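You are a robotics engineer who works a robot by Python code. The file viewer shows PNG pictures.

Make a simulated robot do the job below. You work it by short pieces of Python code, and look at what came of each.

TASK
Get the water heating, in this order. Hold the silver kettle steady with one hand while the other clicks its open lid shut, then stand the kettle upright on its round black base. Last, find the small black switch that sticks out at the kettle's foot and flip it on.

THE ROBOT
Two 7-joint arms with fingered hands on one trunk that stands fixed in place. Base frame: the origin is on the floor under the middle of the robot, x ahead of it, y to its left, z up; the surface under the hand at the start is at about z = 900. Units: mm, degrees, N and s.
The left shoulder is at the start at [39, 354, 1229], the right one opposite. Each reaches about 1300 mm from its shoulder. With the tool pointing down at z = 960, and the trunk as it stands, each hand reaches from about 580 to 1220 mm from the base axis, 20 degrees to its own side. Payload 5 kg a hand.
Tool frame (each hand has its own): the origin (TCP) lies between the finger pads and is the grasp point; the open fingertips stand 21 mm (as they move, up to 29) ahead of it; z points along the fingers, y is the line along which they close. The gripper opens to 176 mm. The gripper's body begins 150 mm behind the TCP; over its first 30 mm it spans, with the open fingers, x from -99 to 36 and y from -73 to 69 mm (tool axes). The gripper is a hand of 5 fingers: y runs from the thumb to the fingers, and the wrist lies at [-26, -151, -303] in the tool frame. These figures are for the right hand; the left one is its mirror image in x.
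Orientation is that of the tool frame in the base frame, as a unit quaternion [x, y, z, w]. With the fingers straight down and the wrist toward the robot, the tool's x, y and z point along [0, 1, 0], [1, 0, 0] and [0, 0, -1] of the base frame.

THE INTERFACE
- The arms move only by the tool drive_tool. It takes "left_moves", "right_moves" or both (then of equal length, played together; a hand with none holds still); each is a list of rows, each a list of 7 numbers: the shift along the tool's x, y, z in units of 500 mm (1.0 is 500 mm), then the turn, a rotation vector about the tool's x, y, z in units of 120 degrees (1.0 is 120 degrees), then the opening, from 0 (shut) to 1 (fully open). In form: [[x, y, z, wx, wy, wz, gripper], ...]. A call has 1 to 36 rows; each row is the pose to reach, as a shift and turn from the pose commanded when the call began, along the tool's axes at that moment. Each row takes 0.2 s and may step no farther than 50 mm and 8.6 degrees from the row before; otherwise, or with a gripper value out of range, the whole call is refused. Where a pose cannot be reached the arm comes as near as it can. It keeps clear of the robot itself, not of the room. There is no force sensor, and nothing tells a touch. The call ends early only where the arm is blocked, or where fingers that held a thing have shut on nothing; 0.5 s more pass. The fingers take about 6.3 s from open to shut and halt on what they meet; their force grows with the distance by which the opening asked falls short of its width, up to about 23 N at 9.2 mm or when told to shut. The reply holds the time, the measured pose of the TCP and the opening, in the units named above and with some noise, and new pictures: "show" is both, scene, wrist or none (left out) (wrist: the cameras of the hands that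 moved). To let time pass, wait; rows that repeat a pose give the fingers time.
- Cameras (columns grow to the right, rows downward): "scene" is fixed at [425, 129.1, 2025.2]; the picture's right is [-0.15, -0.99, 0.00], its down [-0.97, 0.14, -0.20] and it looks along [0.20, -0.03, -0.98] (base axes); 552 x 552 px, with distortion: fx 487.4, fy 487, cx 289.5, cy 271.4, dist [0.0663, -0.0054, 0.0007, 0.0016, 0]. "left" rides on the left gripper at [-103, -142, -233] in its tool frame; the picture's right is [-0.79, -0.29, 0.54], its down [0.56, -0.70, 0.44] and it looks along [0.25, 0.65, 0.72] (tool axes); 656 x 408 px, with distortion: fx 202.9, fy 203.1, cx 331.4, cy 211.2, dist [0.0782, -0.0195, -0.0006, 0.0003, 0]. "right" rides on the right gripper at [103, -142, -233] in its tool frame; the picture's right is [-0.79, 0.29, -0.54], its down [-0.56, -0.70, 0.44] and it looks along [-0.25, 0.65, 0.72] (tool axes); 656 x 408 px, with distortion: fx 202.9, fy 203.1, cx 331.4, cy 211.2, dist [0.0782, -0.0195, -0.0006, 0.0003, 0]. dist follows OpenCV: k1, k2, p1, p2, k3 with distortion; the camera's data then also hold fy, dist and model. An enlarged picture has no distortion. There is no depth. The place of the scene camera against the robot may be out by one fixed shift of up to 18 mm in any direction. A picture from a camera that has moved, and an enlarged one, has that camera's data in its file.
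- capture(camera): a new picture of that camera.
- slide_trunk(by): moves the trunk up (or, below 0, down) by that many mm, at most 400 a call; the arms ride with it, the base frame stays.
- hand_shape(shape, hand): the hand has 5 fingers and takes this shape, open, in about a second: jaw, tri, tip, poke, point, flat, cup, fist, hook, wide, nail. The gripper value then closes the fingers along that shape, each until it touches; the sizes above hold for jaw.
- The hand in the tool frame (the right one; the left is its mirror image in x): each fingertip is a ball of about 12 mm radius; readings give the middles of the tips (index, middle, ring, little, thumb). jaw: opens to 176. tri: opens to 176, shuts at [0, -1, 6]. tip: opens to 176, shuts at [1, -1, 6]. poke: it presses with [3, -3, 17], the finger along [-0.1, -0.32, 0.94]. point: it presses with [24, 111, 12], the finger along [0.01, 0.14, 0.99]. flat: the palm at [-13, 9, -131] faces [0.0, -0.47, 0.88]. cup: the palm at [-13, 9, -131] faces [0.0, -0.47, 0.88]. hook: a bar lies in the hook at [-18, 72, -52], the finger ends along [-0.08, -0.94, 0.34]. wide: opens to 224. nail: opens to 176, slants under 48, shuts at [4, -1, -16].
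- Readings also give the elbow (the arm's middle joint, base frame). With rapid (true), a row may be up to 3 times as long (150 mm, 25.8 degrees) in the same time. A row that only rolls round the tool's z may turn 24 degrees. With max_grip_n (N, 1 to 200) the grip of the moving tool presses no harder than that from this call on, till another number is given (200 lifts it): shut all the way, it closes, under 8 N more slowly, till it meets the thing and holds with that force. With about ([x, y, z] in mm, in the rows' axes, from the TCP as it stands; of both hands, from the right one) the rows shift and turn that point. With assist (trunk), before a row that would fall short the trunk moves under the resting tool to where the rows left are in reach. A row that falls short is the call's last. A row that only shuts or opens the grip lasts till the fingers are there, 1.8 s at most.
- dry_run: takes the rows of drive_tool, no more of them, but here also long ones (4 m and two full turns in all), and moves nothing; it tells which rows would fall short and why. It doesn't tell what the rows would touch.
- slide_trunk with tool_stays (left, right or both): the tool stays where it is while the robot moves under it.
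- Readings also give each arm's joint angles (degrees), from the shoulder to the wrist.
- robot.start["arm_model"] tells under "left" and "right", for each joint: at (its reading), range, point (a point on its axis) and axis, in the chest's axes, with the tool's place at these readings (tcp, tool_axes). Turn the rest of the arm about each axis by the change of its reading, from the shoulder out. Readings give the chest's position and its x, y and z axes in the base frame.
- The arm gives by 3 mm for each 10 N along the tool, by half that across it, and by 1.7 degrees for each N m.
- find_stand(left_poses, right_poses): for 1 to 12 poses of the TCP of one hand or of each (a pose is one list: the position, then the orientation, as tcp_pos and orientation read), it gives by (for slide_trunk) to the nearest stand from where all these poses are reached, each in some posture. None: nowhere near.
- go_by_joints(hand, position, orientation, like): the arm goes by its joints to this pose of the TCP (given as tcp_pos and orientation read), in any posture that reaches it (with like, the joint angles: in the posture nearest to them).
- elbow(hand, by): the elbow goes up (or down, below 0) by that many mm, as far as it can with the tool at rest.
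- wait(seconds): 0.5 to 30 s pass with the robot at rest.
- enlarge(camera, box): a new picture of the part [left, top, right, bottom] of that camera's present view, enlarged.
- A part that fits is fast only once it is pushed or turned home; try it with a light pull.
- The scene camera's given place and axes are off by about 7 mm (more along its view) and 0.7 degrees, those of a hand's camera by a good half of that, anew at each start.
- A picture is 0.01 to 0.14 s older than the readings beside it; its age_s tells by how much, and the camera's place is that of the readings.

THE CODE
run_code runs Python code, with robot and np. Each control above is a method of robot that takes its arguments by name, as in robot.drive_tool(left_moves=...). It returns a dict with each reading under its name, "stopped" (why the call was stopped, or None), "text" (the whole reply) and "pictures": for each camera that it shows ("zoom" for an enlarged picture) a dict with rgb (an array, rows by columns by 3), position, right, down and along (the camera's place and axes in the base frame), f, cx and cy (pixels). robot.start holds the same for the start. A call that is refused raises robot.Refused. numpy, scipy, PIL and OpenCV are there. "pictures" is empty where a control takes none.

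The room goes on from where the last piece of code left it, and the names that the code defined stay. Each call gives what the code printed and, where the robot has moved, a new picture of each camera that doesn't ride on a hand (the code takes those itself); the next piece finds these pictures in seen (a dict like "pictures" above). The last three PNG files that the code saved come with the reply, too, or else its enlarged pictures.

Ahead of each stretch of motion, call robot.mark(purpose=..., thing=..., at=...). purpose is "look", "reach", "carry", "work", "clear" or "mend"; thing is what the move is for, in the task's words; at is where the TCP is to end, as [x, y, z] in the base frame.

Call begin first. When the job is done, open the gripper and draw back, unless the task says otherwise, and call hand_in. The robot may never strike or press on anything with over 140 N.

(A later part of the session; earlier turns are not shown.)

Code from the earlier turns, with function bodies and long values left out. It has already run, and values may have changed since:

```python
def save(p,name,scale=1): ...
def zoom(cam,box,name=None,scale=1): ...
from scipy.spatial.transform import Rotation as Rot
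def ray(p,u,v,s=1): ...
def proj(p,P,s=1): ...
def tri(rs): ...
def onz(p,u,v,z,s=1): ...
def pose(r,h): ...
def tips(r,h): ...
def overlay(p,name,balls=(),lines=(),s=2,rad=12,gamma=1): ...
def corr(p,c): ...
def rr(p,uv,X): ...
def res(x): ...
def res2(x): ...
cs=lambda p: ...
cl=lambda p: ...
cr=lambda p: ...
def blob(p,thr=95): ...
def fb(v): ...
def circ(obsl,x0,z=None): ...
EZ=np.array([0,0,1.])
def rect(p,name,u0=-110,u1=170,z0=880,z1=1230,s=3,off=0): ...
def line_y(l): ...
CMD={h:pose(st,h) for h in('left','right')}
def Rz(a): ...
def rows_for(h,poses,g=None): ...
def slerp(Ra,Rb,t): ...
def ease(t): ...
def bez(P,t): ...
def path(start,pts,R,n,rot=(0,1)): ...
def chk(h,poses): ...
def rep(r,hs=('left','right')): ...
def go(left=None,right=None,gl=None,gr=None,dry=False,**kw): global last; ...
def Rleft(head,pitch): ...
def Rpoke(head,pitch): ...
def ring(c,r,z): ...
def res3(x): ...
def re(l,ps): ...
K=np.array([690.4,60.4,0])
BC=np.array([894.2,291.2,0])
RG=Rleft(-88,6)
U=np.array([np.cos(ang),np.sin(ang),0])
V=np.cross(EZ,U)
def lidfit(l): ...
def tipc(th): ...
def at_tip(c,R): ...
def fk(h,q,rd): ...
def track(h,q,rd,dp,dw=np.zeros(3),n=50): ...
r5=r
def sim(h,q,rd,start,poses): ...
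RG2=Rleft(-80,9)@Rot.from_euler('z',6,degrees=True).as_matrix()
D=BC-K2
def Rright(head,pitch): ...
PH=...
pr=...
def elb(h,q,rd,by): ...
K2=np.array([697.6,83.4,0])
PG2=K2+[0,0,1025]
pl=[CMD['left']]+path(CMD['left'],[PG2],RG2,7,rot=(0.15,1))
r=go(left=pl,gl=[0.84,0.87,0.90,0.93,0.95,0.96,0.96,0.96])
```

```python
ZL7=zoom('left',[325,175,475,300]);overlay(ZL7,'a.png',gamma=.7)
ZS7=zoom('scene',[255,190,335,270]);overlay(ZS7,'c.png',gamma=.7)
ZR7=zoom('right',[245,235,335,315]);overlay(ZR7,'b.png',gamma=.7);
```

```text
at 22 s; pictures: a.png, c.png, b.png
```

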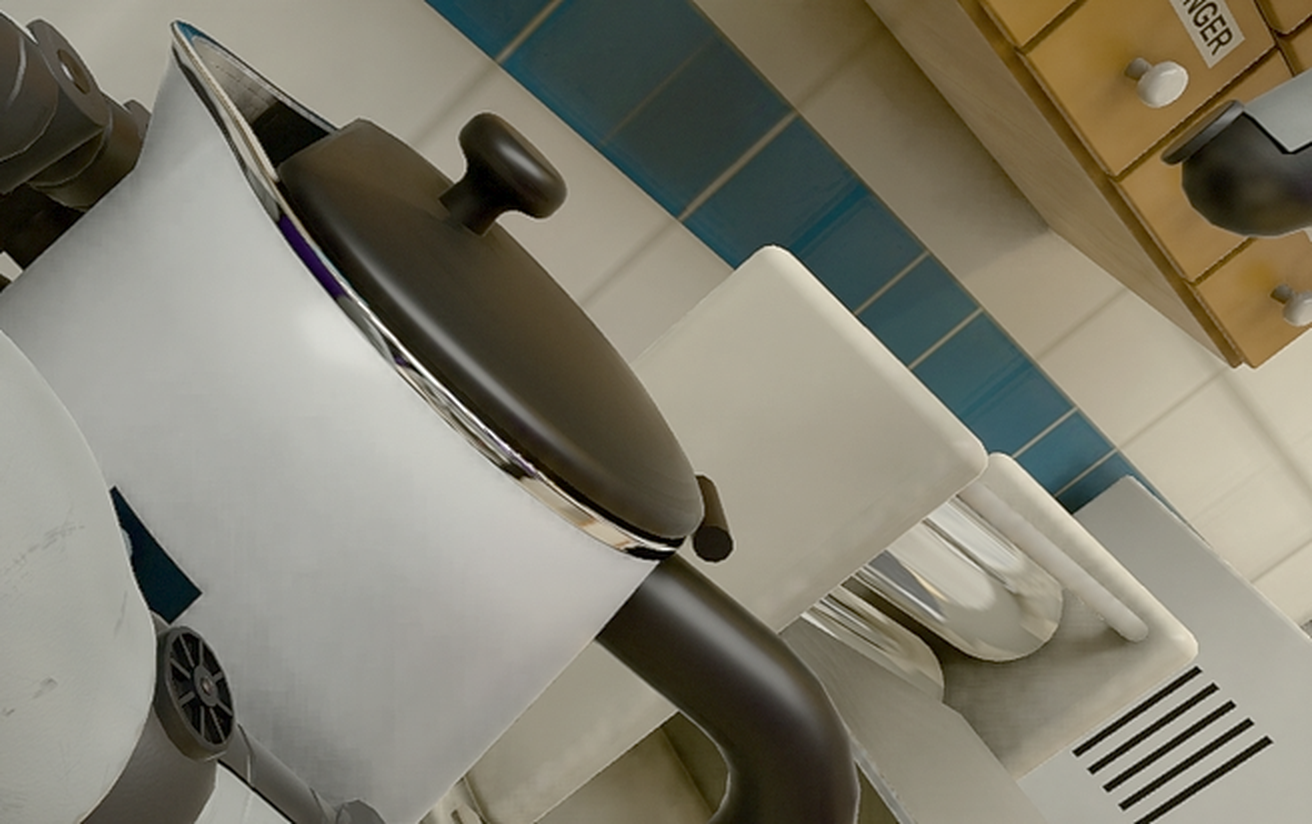

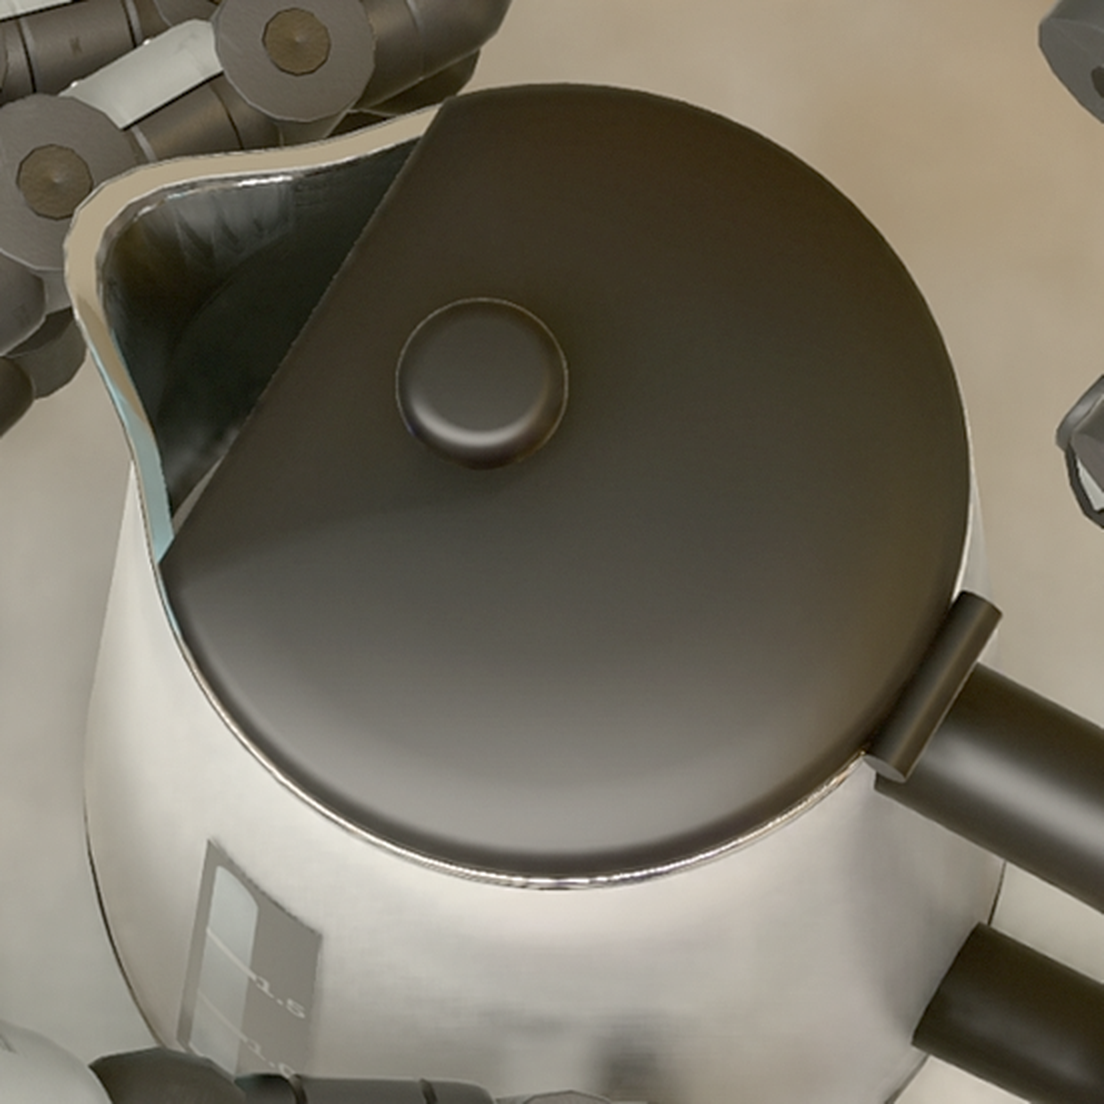

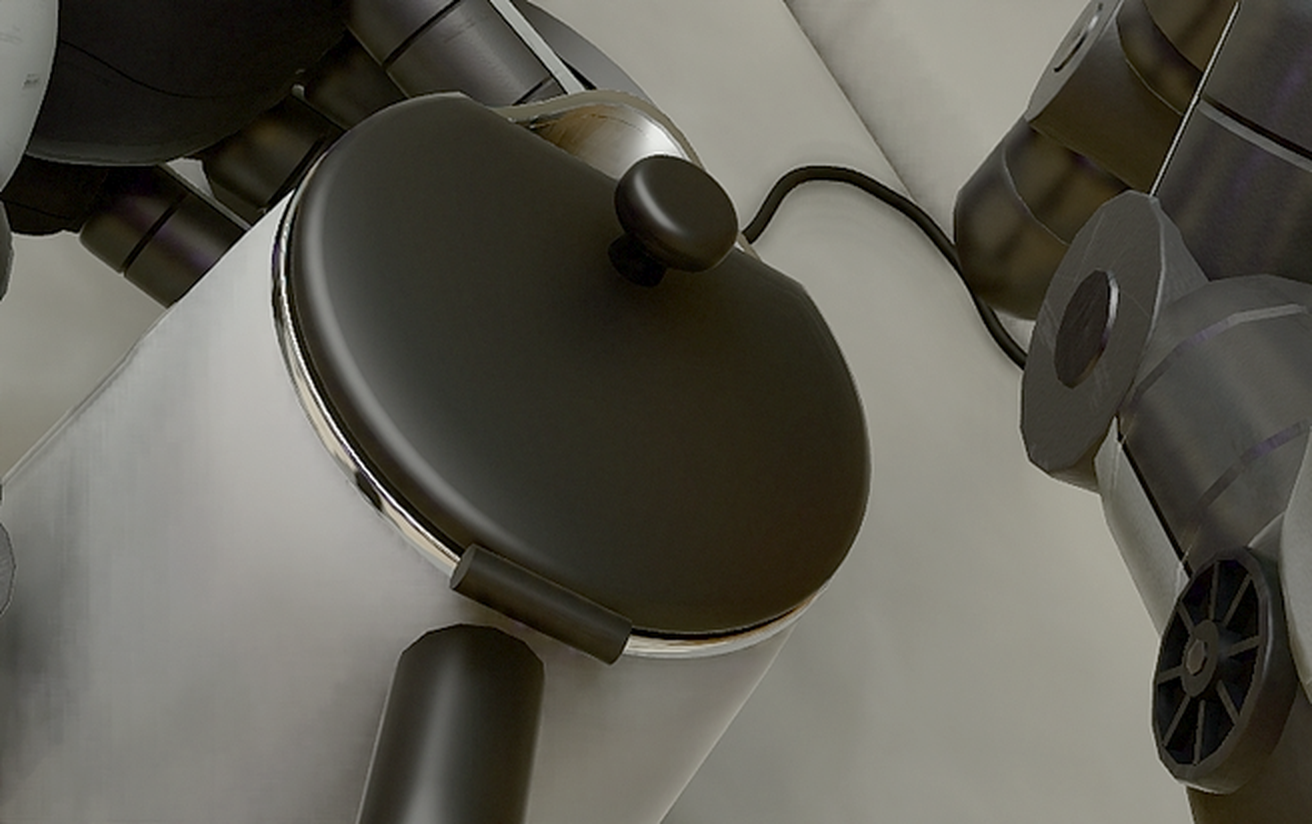

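```python
robot.mark(purpose='mend',thing='silver kettle',at=[float(v) for v in PG2])
r=robot.slide_trunk(by=180,tool_stays='both'); rep(r); r7=r; print(r['chest axes'])
e=pose(r,'left')[0]-CMD['left'][0]
if np.linalg.norm(e)<12 and not r['stopped']:
    for h in CMD: CMD[h]=pose(r,h)
    r=go(left=[(PG2,RG2)]*2,gl=[0.93,0.0]); r8=r
ZS8=zoom('scene',[255,190,335,270]);overlay(ZS8,'c.png',gamma=.7)
ZL8=zoom('left',[260,130,520,350],'a.png',2)
```

```text
t 25.3 stopped None chest [23.5, -0.5, 1408.2]
left [ 698.8   82.8 1024.3] err [ 1.2 -0.6 -0.7] rot [ 0.07 -0.2  -0.09] open 168.4 
  q [13.7, 40.9, -39.4, 112.8, 31.3, -7.0, 87.4] elbow [139.8, 663.1, 1034.4] 
  tips [[-10.1, 96.7, 6.9], [19.1, 97.1, 6.7], [47.6, 97.9, 1.6], [75.5, 95.3, -31.0], [0.7, -97.9, 4.5]]
right [ 655.3    9.2 1214.5] err [ 0.3 -0.8 -0.5] rot [-0.08  0.08  0.18] open 0.0 
  q [70.2, 41.2, -67.6, 131.4, 38.7, -54.0, 46.6] elbow [399.0, -658.3, 1283.3] 
  tips [[4.2, 1.1, 6.3], [-15.9, -6.0, -81.8], [-43.7, -13.1, -97.6], [-65.5, -15.1, -108.2], [10.7, -5.2, -71.4]]
[[0.9996, 0.0, -0.0284], [0.0, 1.0, -0.0001], [0.0284, 0.0001, 0.9996]]
t 27.9 stopped None chest [23.2, -0.7, 1408.3]
left [ 697.1   83.8 1025.2] err [-0.5  0.4  0.2] rot [ 0.07 -0.2  -0.09] open 126.6 
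  q [13.7, 41.1, -39.4, 113.0, 31.3, -7.1, 87.4] elbow [135.2, 663.6, 1031.8] 
  tips [[-9.9, 73.2, 7.1], [19.1, 73.8, 6.5], [47.4, 74.8, 0.0], [73.6, 69.3, -20.0], [-1.5, -76.2, 6.2]]
at 28 s; pictures: scene, c.png, a.png
```

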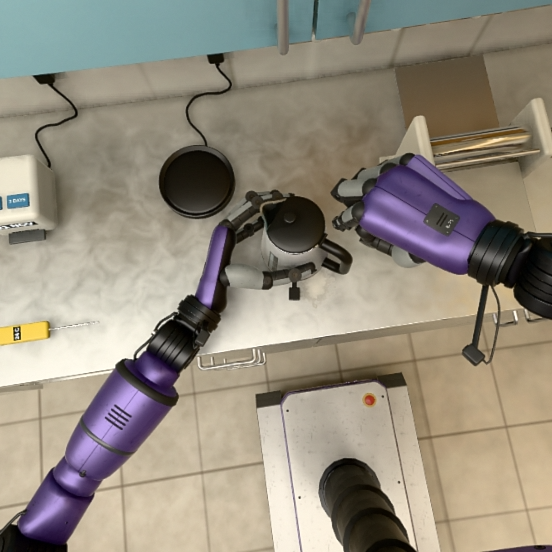

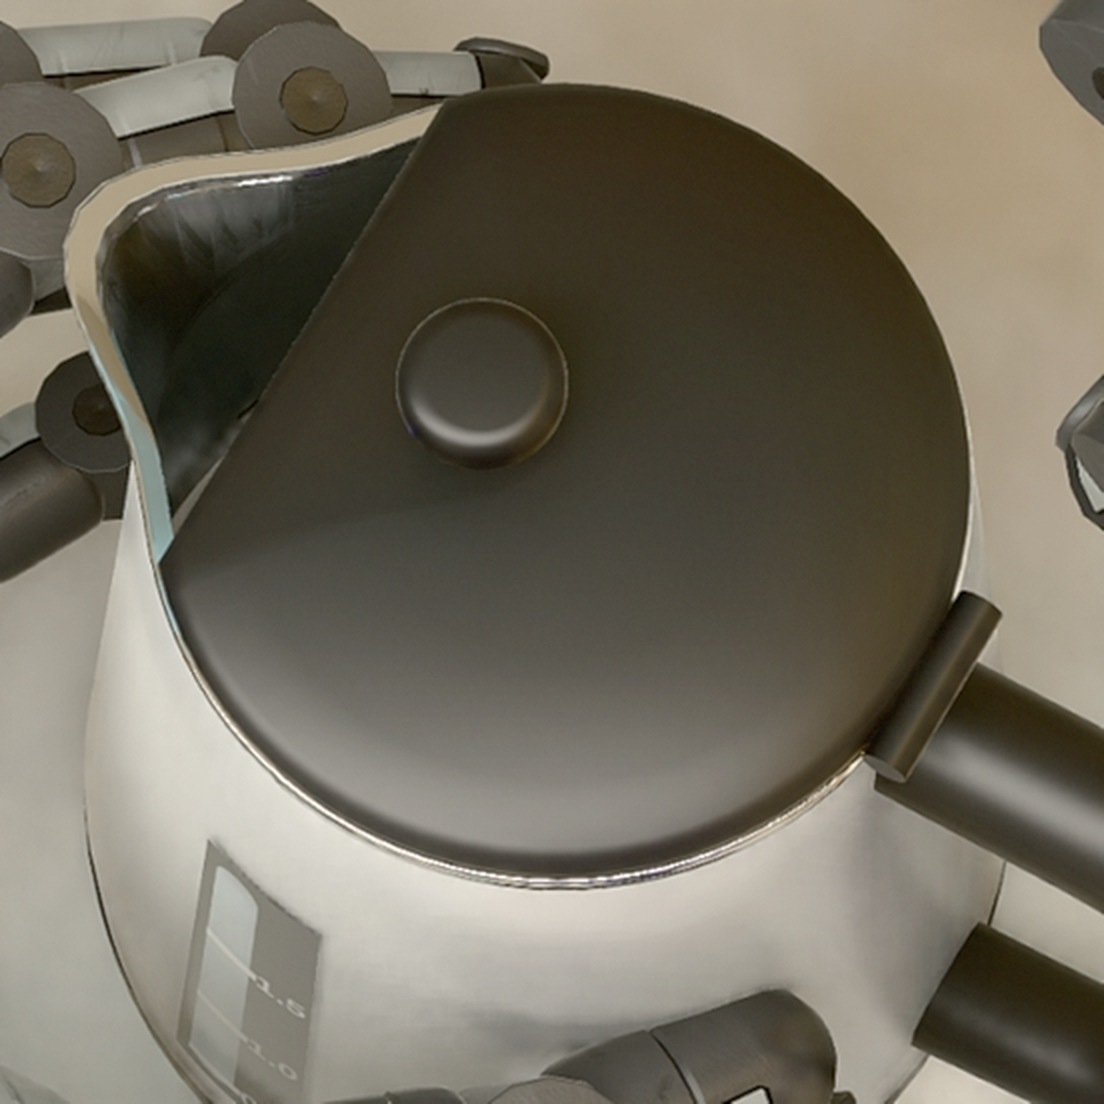

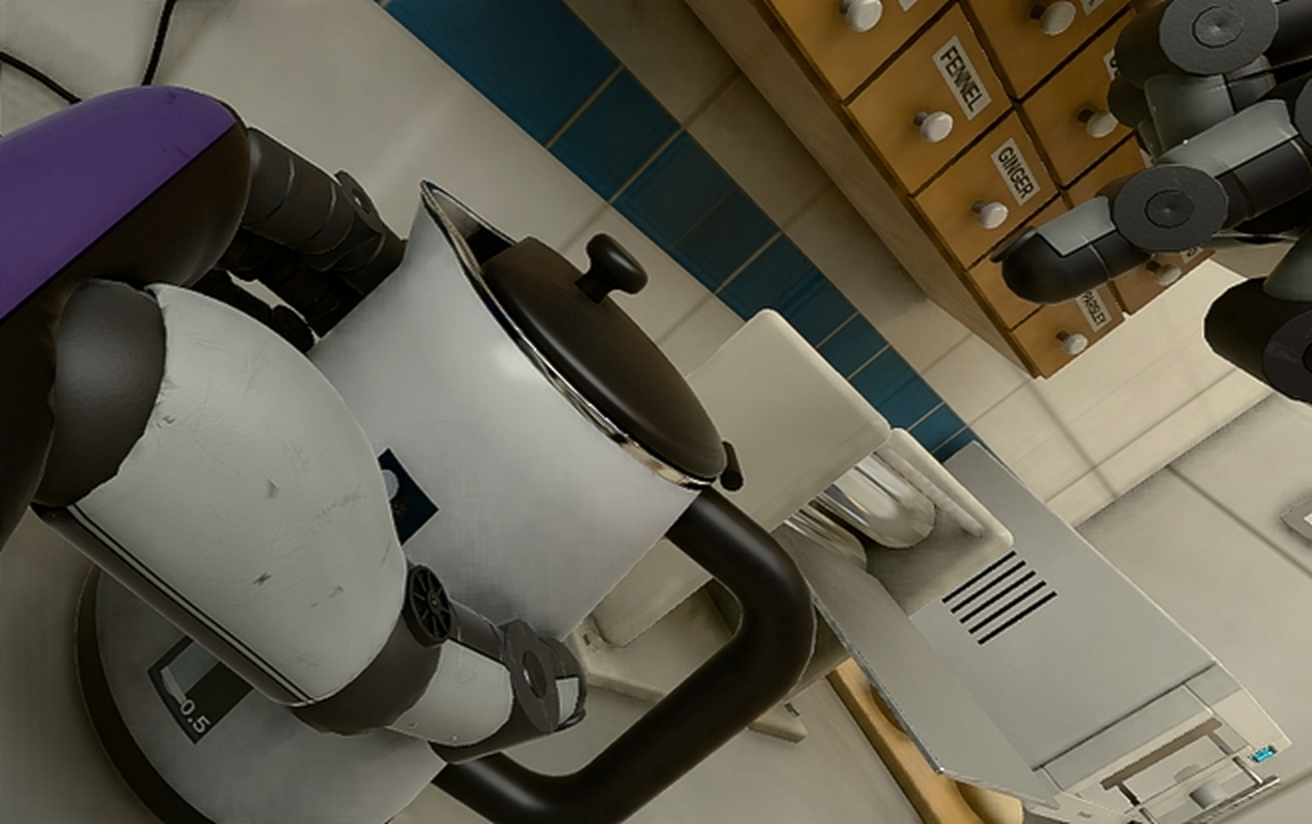

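```python
s8=cs(ZS8)
h1,h2=onz(s8,885,768,1097.2,2),onz(s8,981,603,1097.2,2); e1,e2=onz(s8,161,565,1097.5,2),onz(s8,442,101,1097.5,2); kn=onz(s8,482,383,1118.5,2)
H2=(h1+h2)/2; V2=(e2-e1)/np.linalg.norm(e2-e1); U2=np.cross(V2,EZ)
print(H2,np.degrees(np.arctan2(U2[1],U2[0])),'knob',kn,(kn-H2)@U2,(kn-H2)@V2,'edge',((e1+e2)/2-H2)@U2,(H2-K2)@U2,(H2-K2)@V2)
KA=-(kn-H2)@U2
def lidpt(th,al,no):
    t=np.radians(th); return H2+al*(-np.cos(t)*U2+np.sin(t)*EZ)+no*(np.sin(t)*U2+np.cos(t)*EZ)
RP3=Rpoke(51,78)
CMD['right']=pose(r8,'right')
c1=lidpt(0,KA+27,17)
pr=path(CMD['right'],[at_tip(c1+[0,0,90]-8*U2,RP3)[0],at_tip(c1+[0,0,50]-4*U2,RP3)[0],at_tip(c1,RP3)[0]],RP3,9,rot=(0,0.8))
pr+=[at_tip(lidpt(th,KA+al,17),RP3) for th,al in((0,22),(0.5,18.5),(4,18),(9,18.5),(15,19),(21,19.5),(27,20),(30,20))]
print(chk('right',pr)); print(sim('right',r8['right_joint angles'],r8,CMD['right'],pr).round()[[8,-1]])
d=robot.dry_run(right_moves=rows_for('right',pr)); print(d['text'][:100])
if 'every row' in d['text']:
    robot.mark(purpose='mend',thing="kettle's lid",at=[float(v) for v in pr[-1][0]])
    r=go(right=pr); r9=r
    ZL9=zoom('left',[325,175,475,300]);overlay(ZL9,'a.png',gamma=.7)
```

```text
[ 658.95   36.52 1097.2 ] -128.42033987567032 knob [ 706.2   94.4 1118.5] -74.71357745703003 1.0474832130770804 edge -104.31332182669108 60.75383719972237 -1.14928588440741
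(np.float64(34.336893032046035), np.float64(3.7429740968472007))
[[  77.   22.  -76.  106.   53.  -59.   35.  490. -512. 1306.  592.  -69. 1391.  406.]
 [  80.   25.  -74.  110.   57.  -62.   36.  487. -533. 1330.  574.  -91. 1436.  430.]]
every row is in reach
right fingertips at the last pose, as now bent (base frame): [[705.0, 94.0, 11
t 31.8 stopped None chest [23.5, -0.6, 1409.8]
right [ 707.1   88.8 1167.1] err [ 0.39 -1.36  2.37] rot [ 0.39 -0.13 -0.26] open 0.0 
  q [80.1, 25.0, -74.3, 110.2, 56.5, -61.8, 36.1] elbow [484.8, -533.7, 1334.0] 
  tips [[4.2, 1.1, 6.3], [-15.9, -6.0, -81.8], [-43.7, -13.1, -97.6], [-65.5, -15.1, -108.2], [10.7, -5.2, -71.4]]
at 32 s; pictures: scene, a.png
```

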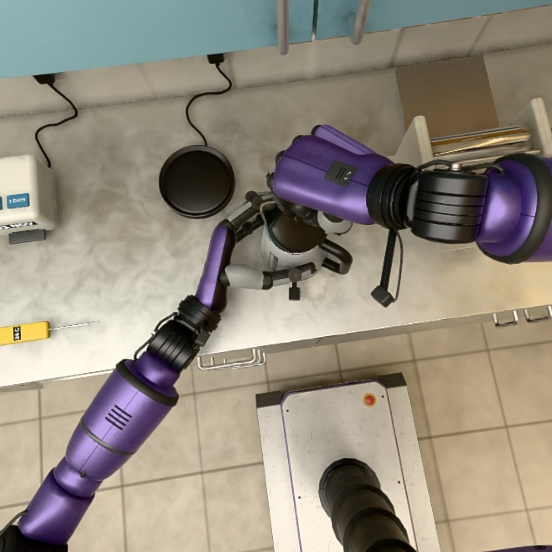

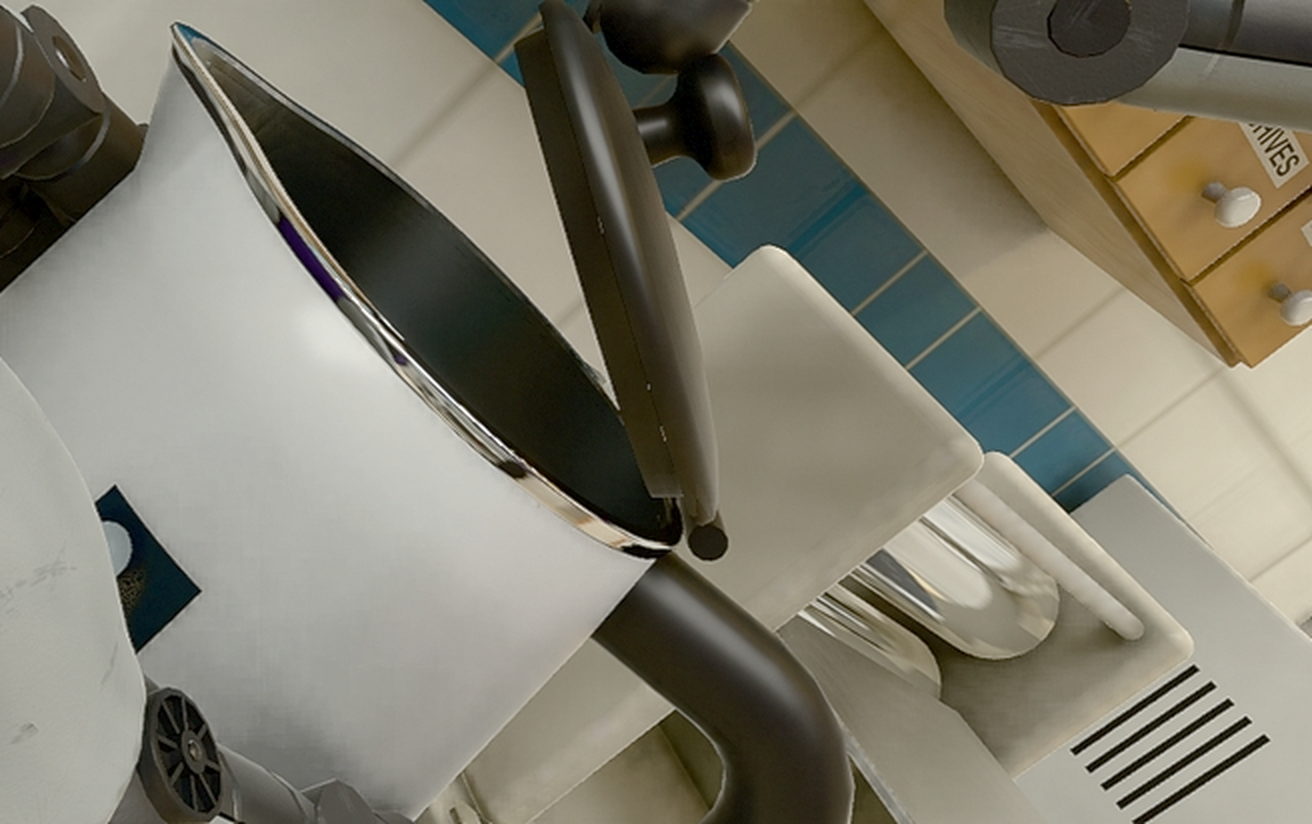

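```python
pr=[at_tip(lidpt(th,KA+al,no),RP3) for th,al,no in((26,20.5,15),(20,20.5,14),(14,21,14),(8,21,14),(3.5,21,14),(0,21,14),(0,21,11),(0,21,8.5))]
robot.mark(purpose='work',thing="kettle's open lid",at=[float(v) for v in pr[-1][0]])
r=go(right=pr); r10=r; rep(r,['left'])
ZL10=zoom('left',[325,175,475,300]);overlay(ZL10,'a.png',gamma=.7);
```

```text
t 33.9 stopped None chest [22.8, -0.7, 1408.8]
right [ 720.2  108.5 1118.1] err [-0.3   0.95  6.95] rot [ 0.41 -0.04  0.  ] open 0.0 
  q [77.4, 23.0, -76.8, 106.9, 52.9, -58.7, 35.7] elbow [486.8, -515.3, 1306.0] 
  tips [[3.6, 0.1, 5.0], [-15.9, -6.0, -81.8], [-43.7, -13.1, -97.6], [-65.5, -15.1, -108.2], [11.6, -6.0, -72.3]]
t 33.9 stopped None chest [22.8, -0.7, 1408.8]
left [ 696.7   83.3 1025.3] err [-0.9 -0.1  0.3] rot [ 0.01 -0.26 -0.05] open 127.1 
  q [13.5, 41.0, -39.2, 113.0, 31.3, -7.1, 87.4] elbow [138.0, 661.5, 1034.0] 
  tips [[-9.9, 73.2, 7.1], [19.1, 73.8, 6.5], [48.0, 73.3, 0.1], [74.4, 72.7, -21.9], [0.1, -76.6, 6.2]]
at 34 s; pictures: scene, a.png
```

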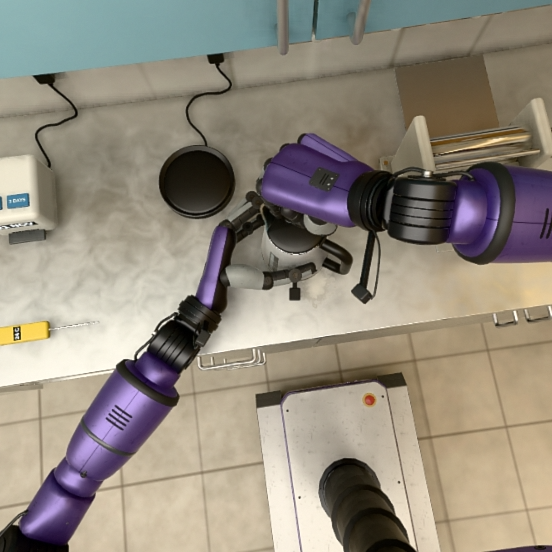

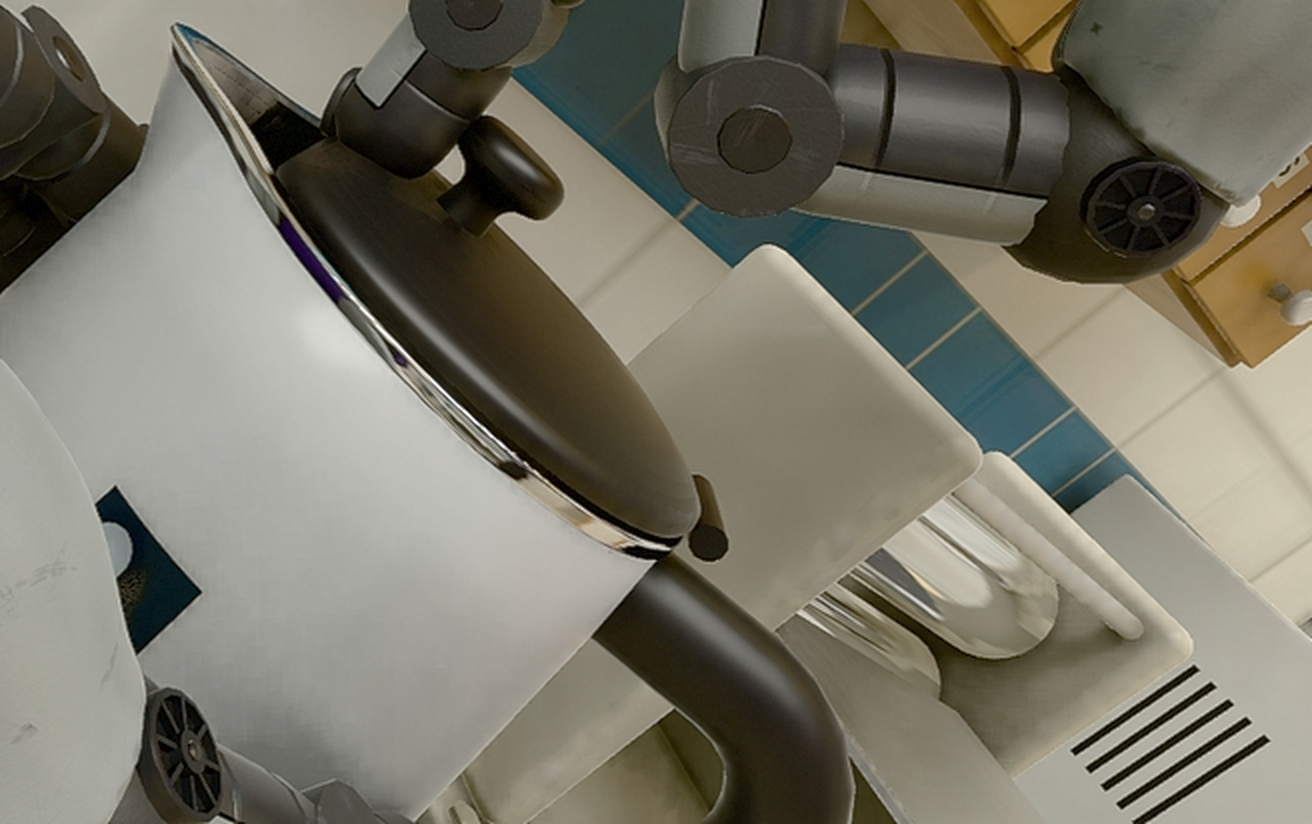

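```python
from scipy.optimize import linprog
rad=lambda z:79.3-(z-912)*19.6/182
def body_contacts(R,z0,tipl,g):
    out=[]
    for i,t in enumerate(tipl):
        P=R@np.array(t,float)+[0,0,z0]; e=P*[1,1,0];e/=np.linalg.norm(e); n=-(e+0.107*EZ);n/=np.linalg.norm(n)
        out.append((e*rad(P[2])+P[2]*EZ,n,R[:,1]*(1 if i==4 else -1),g+('t' if i==4 else 'f'),23 if i==4 else 11))
    return out
def cap(C,mu):
    cols=[];own=[]
    for k,(p,n,c,g,m) in enumerate(C):
        a=np.cross(n,[.3,.1,.9]);a/=np.linalg.norm(a);b=np.cross(n,a)
        for t in np.arange(16)*np.pi/8:
            f=n+mu*(np.cos(t)*a+np.sin(t)*b); cols.append(np.r_[f,np.cross((p-5*U2-[0,0,975])/1000,f),f@c]);own.append(k)
    M=np.array(cols).T;own=np.array(own);A=[];b=[]
    for k,c in enumerate(C): A.append(np.r_[M[6]*(own==k),0]);b.append(c[4])
    for g in set(c[3] for c in C): A.append(np.r_[M[6]*np.array([C[k][3]==g for k in own]),0]);b.append(23)
    s=linprog(np.r_[np.zeros(len(own)),-1],A_ub=A,b_ub=b,A_eq=np.c_[M[:6],[0,0,-1,0,0,0]],b_eq=np.zeros(6)); return round(-s.fun,1)
TL_=[[-10,73,7],[19,74,7],[48,74,0],[74,71,-21],[0,-76,6]]
A_=body_contacts(RG,1042,TL_,'l'); Ln=body_contacts(RG2,1025,TL_,'l')
L55=body_contacts(Rleft(-60,12)@Rot.from_euler('z',12,degrees=True).as_matrix(),1015,TL_,'l')
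def pinch(fp,tp): return [(u*U2+z*EZ+12*V2,-V2,-V2,'rf',23/len(fp)*1.4) for u,z in fp]+[(tp[0]*U2+tp[1]*EZ-12*V2,V2,V2,'rt',23)]
B_=pinch([(121,1051),(124,1021),(125,992)],(122,1040)); C_=pinch([(85,1075),(112,1066)],(95,1075))
cage=[(98*U2+1062*EZ,EZ,EZ,'c1',15),(110*U2+1048*EZ+6*V2,0.87*U2-0.5*V2,U2,'c2',15),(110*U2+1048*EZ-6*V2,0.87*U2+0.5*V2,U2,'c2',15)]
TR_=[[-a,b,c] for a,b,c in TL_]
F_=body_contacts(Rright(-38.4,0),1039,TR_,'r')+[(77*U2+1063*EZ,EZ,EZ,'c',15)]
G_=body_contacts(Rleft(-38.4,0),1049,TL_,'r')+[(77*U2+1063*EZ,EZ,EZ,'c',20)]
for nm,C in(('slipped',A_),('left now',Ln),('bar pinch only',B_),('left+bar pinch',Ln+B_),('left+top pinch',Ln+C_),('left+cage',Ln+cage),('left60+cage',L55+cage),('left60+top',L55+C_),('reverse',F_),('thumb in handle',G_)):
    print(nm,[cap(C,mu) for mu in(0.25,0.35,0.5)])
```

```text
slipped [4.0, 8.2, 14.6]
left now [5.5, 9.8, 16.0]
bar pinch only [0.5, 0.8, 1.3]
left+bar pinch [8.9, 13.1, 20.1]
left+top pinch [12.0, 16.8, 23.0]
left+cage [8.5, 12.8, 19.5]
left60+cage [13.9, 18.2, 22.8]
left60+top [15.0, 20.1, 25.6]
reverse [21.1, 25.5, 31.9]
thumb in handle [4.1, 8.0, 14.3]
at 34 s; pictures: none, as the robot has not moved
```

```python
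K_old,U_old,V_old=K,U,V
K,U,V=K2,U2,V2
ZL11=zoom('left',[340,220,520,380]); rect(cl(ZL11),'a.png',u0=40,u1=160,z0=990,z1=1120,s=7)
D=BC-K2
for pitch in(60,72):
    RH=Rright(51.6,pitch); PH=K2+102*U2+[0,0,1075]
    pr=path(CMD['right'],[CMD['right'][0]+[0,0,70],K2+60*U2+[0,0,1180]],slerp(RP3,RH,0.25),5)
    pr+=path(pr[-1],[PH-60*RH[:,2]],RH,6); pr+=path(pr[-1],[PH],RH,1); pr+=path(pr[-1],[PH+[0,0,60],PH+D+[0,0,60],PH+D+[0,0,16]],RH,6)
    print(sim('right',r10['right_joint angles'],r10,CMD['right'],pr).round()[[4,10,11,14,17]]); print(robot.dry_run(right_moves=rows_for('right',pr))['text'][:200])
```

```text
[[  77.   30.  -71.  125.   44.  -76.   65.  466. -571. 1310.  484. -129. 1443.  411.]
 [  63.   16.  -68.  132.   22. -125.  127.  462. -463. 1190.  371.  -57. 1391.  291.]
 [  60.   16.  -73.  128.   18. -119.  128.  453. -459. 1170.  389.  -34. 1338.  272.]
 [  67.    5.  -70.  108.   20. -113.  123.  489. -362. 1221.  486.   70. 1386.  321.]
 [  70.   -6.  -72.   83.   18. -100.  120.  490. -266. 1244.  584.  173. 1355.  344.]]
every row is in reach
right fingertips at the last pose, as now bent (base frame): [[835.0, 215.0, 1090.0], [793.0, 171.0, 1155.0], [767.0, 151.0, 1154.0], [751.0, 134.0, 1153.0], [810.0, 194.0, 1160.
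[[  79.   28.  -72.  123.   45.  -79.   65.  475. -557. 1325.  484. -113. 1453.  425.]
 [  70.   11.  -70.  123.   34. -130.  125.  493. -420. 1244.  412.   -3. 1426.  344.]
 [  67.   12.  -74.  120.   30. -125.  126.  484. -422. 1220.  423.   11. 1369.  320.]
 [  74.    1.  -73.   99.   31. -118.  119.  507. -327. 1277.  520.  114. 1416.  377.]
 [  77.  -11.  -75.   71.   28. -103.  114.  496. -221. 1302.  617.  217. 1385.  402.]]
every row is in reach
right fingertips at the last pose, as now bent (base frame): [[835.0, 215.0, 1089.0], [802.0, 183.0, 1165.0], [777.0, 163.0, 1171.0], [760.0, 146.0, 1175.0], [819.0, 205.0, 1164.
at 34 s; pictures: scene, a.png
```

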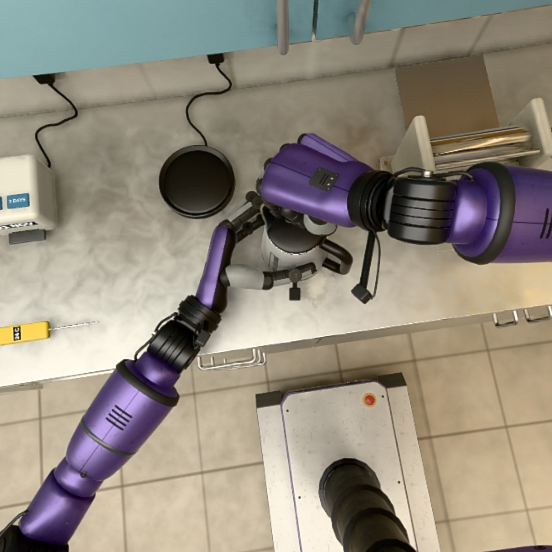

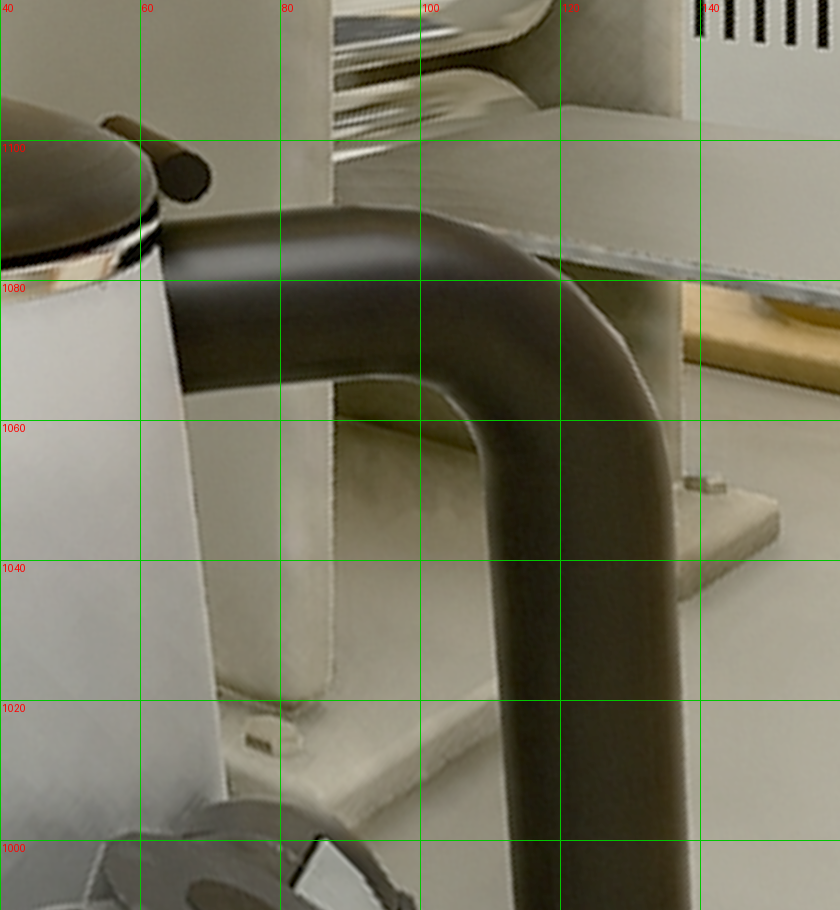

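```python
RH=Rright(51.6,62)@Rot.from_euler('x',15,degrees=True).as_matrix()
BARI=K2+92*U2+[0,0,1076]; PH=BARI-RH@np.array([11,0,4.5]); print(PH,(PH-K2)@U2)
P1=K2+55*U2+[0,0,1185]
pa=path(CMD['right'],[CMD['right'][0]+[0,0,45]-14*U2,CMD['right'][0]+[0,0,80],P1],slerp(RP3,RH,0.25),8,rot=(0.3,1))
pb=path(pa[-1],[PH-55*RH[:,2]+[0,0,25],PH-55*RH[:,2]],RH,15,rot=(0,0.95))
print(chk('right',pa+pb)); print(sim('right',r10['right_joint angles'],r10,CMD['right'],pa+pb+[(PH,RH)]).round()[[7,-2,-1]])
d=robot.dry_run(right_moves=rows_for('right',pa+pb+[(PH,RH)])); print(d['text'][:100])
if 'every row' in d['text']:
    robot.mark(purpose='reach',thing="silver kettle's handle",at=[float(v) for v in PH])
    r=go(right=pa)
    if not r['stopped']:
        r=robot.hand_shape(shape='tri',hand='right'); rep(r,['right'])
        r=go(right=pb,gr=np.linspace(0.96,0.45,15)); r11=r
    ZL11=zoom('left',[325,175,540,380]);overlay(ZL11,'a.png',gamma=.7); ZR11=zoom('right',[150,130,450,405]);overlay(ZR11,'b.png',gamma=.7)
```

```text
[ 634.04    1.39 1074.67] 103.75264550242862
(np.float64(27.374341069154585), np.float64(7.0324575680458175))
[[  79.   29.  -70.  121.   51.  -75.   63.  471. -568. 1326.  508. -127. 1460.  426.]
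 [  67.   26.  -65.  128.   44. -108.  126.  455. -544. 1235.  449. -120. 1418.  336.]
 [  64.   24.  -69.  126.   39. -105.  127.  453. -525. 1212.  453.  -91. 1371.  313.]]
every row is in reach
right fingertips at the last pose, as now bent (base frame): [[637.0, 7.0, 107
t 36.1 stopped None chest [23.7, 0.5, 1410.9]
right [ 662.5   39.8 1184.8] err [-0.92 -0.51 -0.2 ] rot [ 0.14 -0.28 -0.25] open 0.0 
  q [77.8, 29.4, -70.4, 121.6, 49.9, -74.3, 62.8] elbow [468.2, -568.8, 1321.5] 
  tips [[4.7, 0.4, 5.3], [-15.9, -6.0, -81.8], [-43.7, -13.1, -97.6], [-65.5, -15.1, -108.2], [11.5, -4.6, -71.9]]
t 37.0 stopped None chest [23.7, 0.5, 1410.9]
right [ 662.6   39.8 1184.6] err [-0.82 -0.51 -0.4 ] rot [ 0.03 -0.24 -0.09] open 165.2 
  q [77.9, 29.4, -70.4, 121.5, 50.0, -74.3, 62.6] elbow [468.2, -568.8, 1321.5] 
  tips [[12.8, 91.6, 8.6], [-15.3, 96.5, 6.2], [-43.7, -13.1, -97.6], [-64.2, -15.3, -108.0], [1.7, -94.2, 5.9]]
t 40.7 stopped None chest [23.8, 0.3, 1409.0]
right [ 630.   -26.9 1122. ] err [0.3  0.1  0.42] rot [ 0.24 -0.22 -0.31] open 81.9 
  q [65.2, 26.7, -64.3, 129.2, 42.1, -106.3, 125.7] elbow [446.2, -551.2, 1227.0] 
  tips [[15.0, 51.2, 6.7], [-16.5, 50.7, 6.9], [-43.6, -12.1, -96.7], [-63.2, -15.5, -108.2], [0.9, -56.1, 5.4]]
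at 41 s; pictures: scene, a.png, b.png
```

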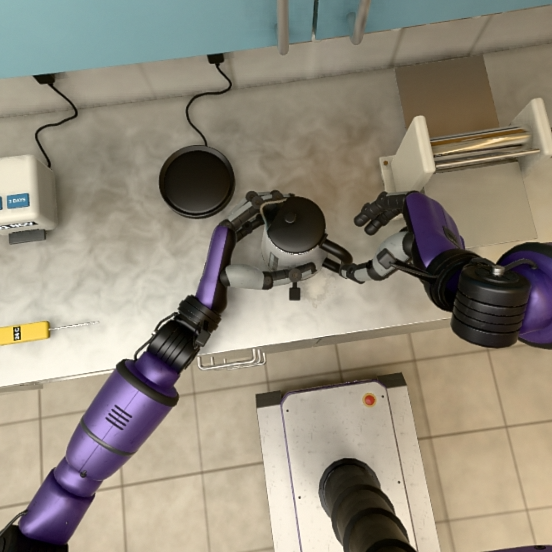

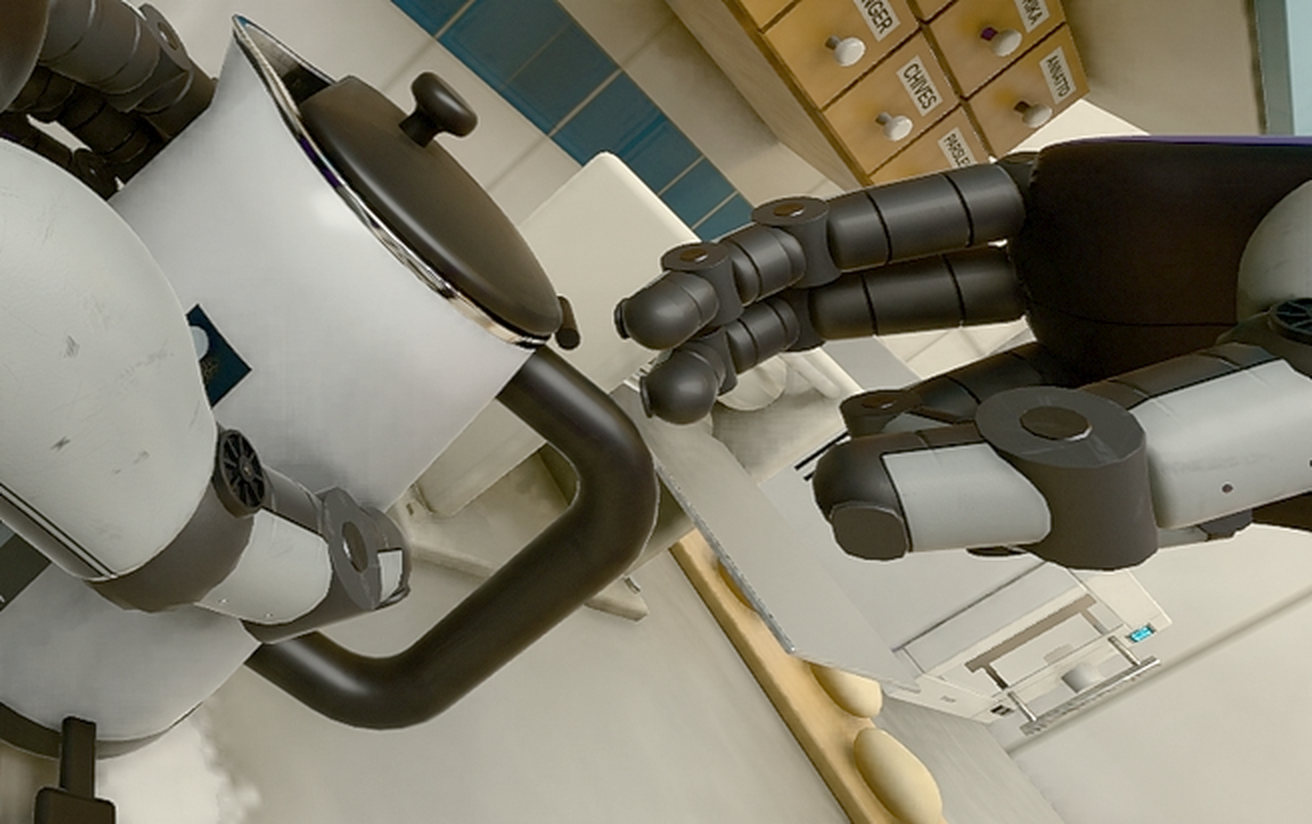

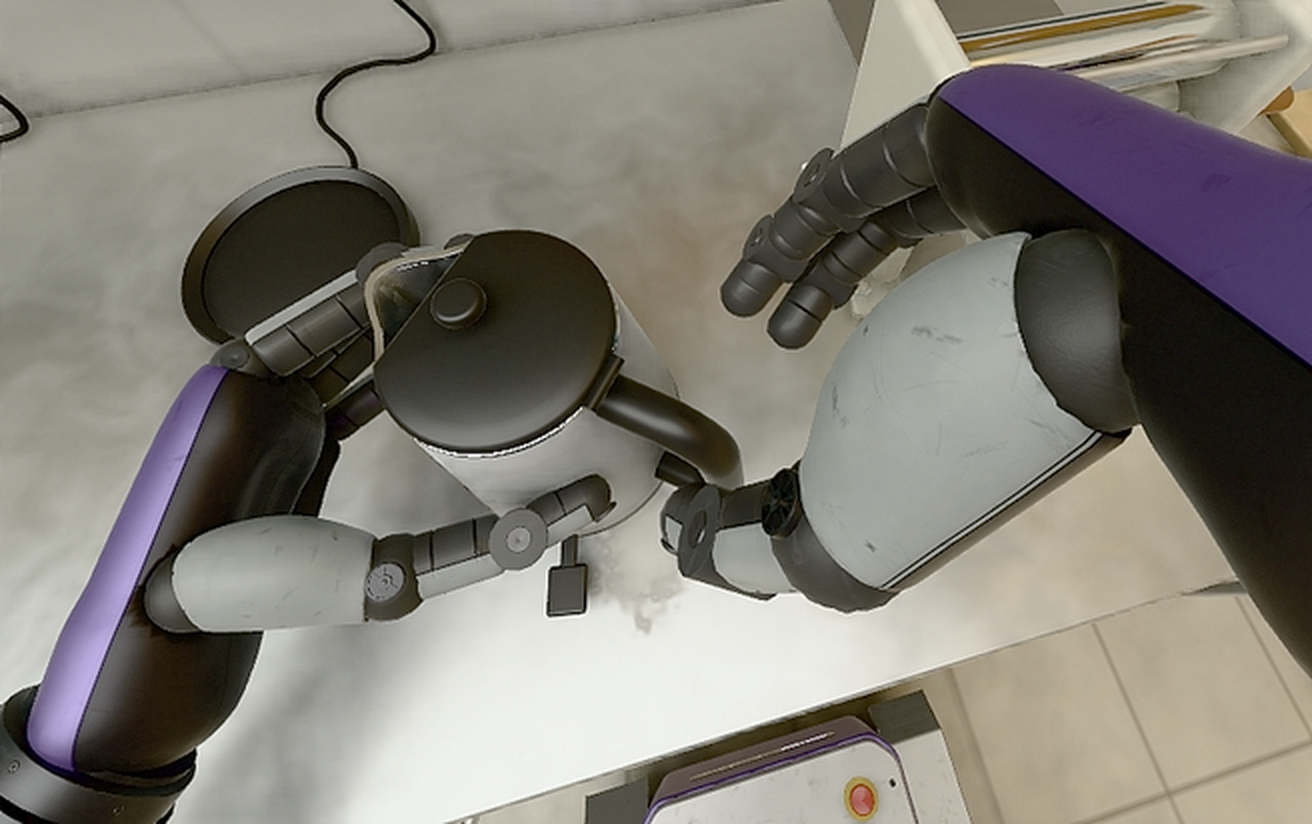

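```python
PH=K2+89*U2-0.8*V2+[0,0,1075.5]-RH@np.array([15,-1.5,7]); print(PH)
robot.mark(purpose='reach',thing="silver kettle's handle",at=[float(v) for v in PH])
pr=path(CMD['right'],[PH],RH,6)
r=go(right=pr+[pr[-1]],gr=list(np.linspace(0.43,0.28,6))+[0.0]); r12=r; rep(r,['left'])
ZL12=zoom('left',[325,175,540,380]);overlay(ZL12,'a.png',gamma=.7); ZR12=zoom('right',[150,130,450,405]);overlay(ZR12,'b.png',gamma=.7)
ZS12=zoom('scene',[215,165,385,335],'c.png',2)
def both(ds): return dict(left=[(CMD['left'][0]+d,CMD['left'][1]) for d in ds],right=[(CMD['right'][0]+d,CMD['right'][1]) for d in ds])
ds=[np.array([0,0,45.])]+[D*t+[0,0,45] for t in np.linspace(0.1,1,10)]+[D+[0,0,16]]
go(**both(ds),dry=True)
for h in CMD: print(sim(h,r12[h+'_joint angles'],r12,CMD[h],both(ds)[h]).round())
```

```text
[ 634.14   -0.58 1074.09]
t 44.6 stopped None chest [23.8, 0.3, 1409.1]
right [ 635.6    0.4 1074.7] err [1.46 0.98 0.61] rot [ 0.25 -0.46 -0.38] open 18.3 
  q [62.7, 24.7, -68.4, 126.5, 36.6, -103.5, 126.5] elbow [443.7, -532.1, 1200.9] 
  tips [[15.4, 18.8, 6.0], [-14.4, 18.1, 5.6], [-43.2, -11.1, -105.2], [-62.9, -12.4, -116.1], [-0.3, -27.0, 4.6]]
t 44.6 stopped None chest [23.8, 0.3, 1409.1]
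left [ 697.1   83.4 1025.5] err [-0.5  0.   0.5] rot [ 0.13 -0.26 -0.03] open 125.3 
  q [13.5, 40.9, -39.1, 113.1, 31.1, -7.3, 87.3] elbow [135.9, 664.5, 1032.3] 
  tips [[-9.9, 73.2, 7.1], [19.1, 73.8, 6.5], [47.3, 72.4, 1.1], [74.0, 72.0, -21.6], [0.1, -76.6, 6.2]]
[(np.float64(45.0), np.float64(0.0)), (np.float64(45.0), np.float64(0.0))]
every row is in reach
left fingertips at the last pose, as now bent (base frame): [[967.0, 294.0, 1058.0], [969.0, 299.0, 1029.0], [969.0, 310.0, 1001.0], [966.0, 336.0, 979.0], [819.0, 273.0, 1033.0]]
right fingertips at the last pose, as now bent (base frame): [[855.0, 211.0, 1089.0], [838.0, 191.0, 1076.0], [789.0, 129.0, 1163.0], [777.0, 110.0, 1164.0], [810.0, 223.0, 1094.0]]
[[  14.   41.  -37.  117.   32.  -12.   89.  146.  668. 1037.  487.  359. 1083.  181.]
 [  18.   44.  -39.  115.   35.   -9.   89.  161.  686. 1059.  507.  380. 1084.  181.]
 [  21.   47.  -42.  112.   37.   -6.   90.  177.  703. 1082.  526.  401. 1084.  184.]
 [  25.   50.  -46.  109.   40.   -3.   91.  192.  719. 1108.  546.  422. 1084.  184.]
 [  30.   52.  -51.  106.   42.    1.   92.  208.  732. 1135.  566.  443. 1084.  184.]
 [  36.   55.  -57.  103.   43.    5.   94.  225.  743. 1163.  585.  464. 1084.  184.]
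 [  42.   56.  -63.  100.   43.    9.   98.  240.  750. 1189.  605.  486. 1084.  184.]
 [  47.   57.  -69.   96.   41.   12.  102.  254.  754. 1211.  624.  507. 1085.  185.]
 [  52.   57.  -75.   92.   40.   15.  107.  267.  754. 1228.  644.  528. 1085.  185.]
 [  56.   57.  -79.   88.   37.   19.  111.  280.  753. 1243.  663.  549. 1085.  185.]
 [  60.   56.  -83.   84.   35.   22.  115.  292.  749. 1254.  683.  570. 1085.  185.]
 [  58.   55.  -82.   81.   36.   24.  114.  294.  741. 1239.  683.  570. 1056.  156.]]
[[  66.   24.  -65.  127.   41. -107.  126.  459. -522. 1222.  451.  -98. 1405.  323.]
 [  66.   21.  -66.  123.   40. -106.  125.  468. -503. 1225.  471.  -77. 1405.  326.]
 [  67.   19.  -67.  119.   39. -104.  124.  475. -484. 1229.  490.  -56. 1405.  329.]
 [  68.   17.  -67.  115.   39. -103.  123.  482. -464. 1233.  510.  -36. 1405.  333.]
 [  69.   14.  -67.  111.   39. -102.  122.  488. -444. 1238.  529.  -15. 1405.  338.]
 [  70.   12.  -68.  106.   38. -100.  121.  494. -424. 1243.  549.    6. 1405.  343.]
 [  71.   10.  -68.  102.   38.  -98.  120.  498. -403. 1249.  569.   27. 1405.  349.]
 [  71.    7.  -68.   97.   37.  -97.  119.  502. -381. 1255.  588.   47. 1405.  355.]
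 [  72.    5.  -69.   92.   37.  -95.  118.  505. -359. 1262.  608.   68. 1405.  362.]
 [  73.    2.  -69.   87.   37.  -93.  116.  507. -336. 1270.  627.   89. 1405.  370.]
 [  74.   -1.  -69.   82.   37.  -91.  115.  508. -312. 1278.  647.  110. 1405.  378.]
 [  72.   -0.  -70.   82.   35.  -89.  116.  503. -315. 1263.  647.  110. 1376.  363.]]
at 45 s; pictures: scene, a.png, b.png, c.png
```

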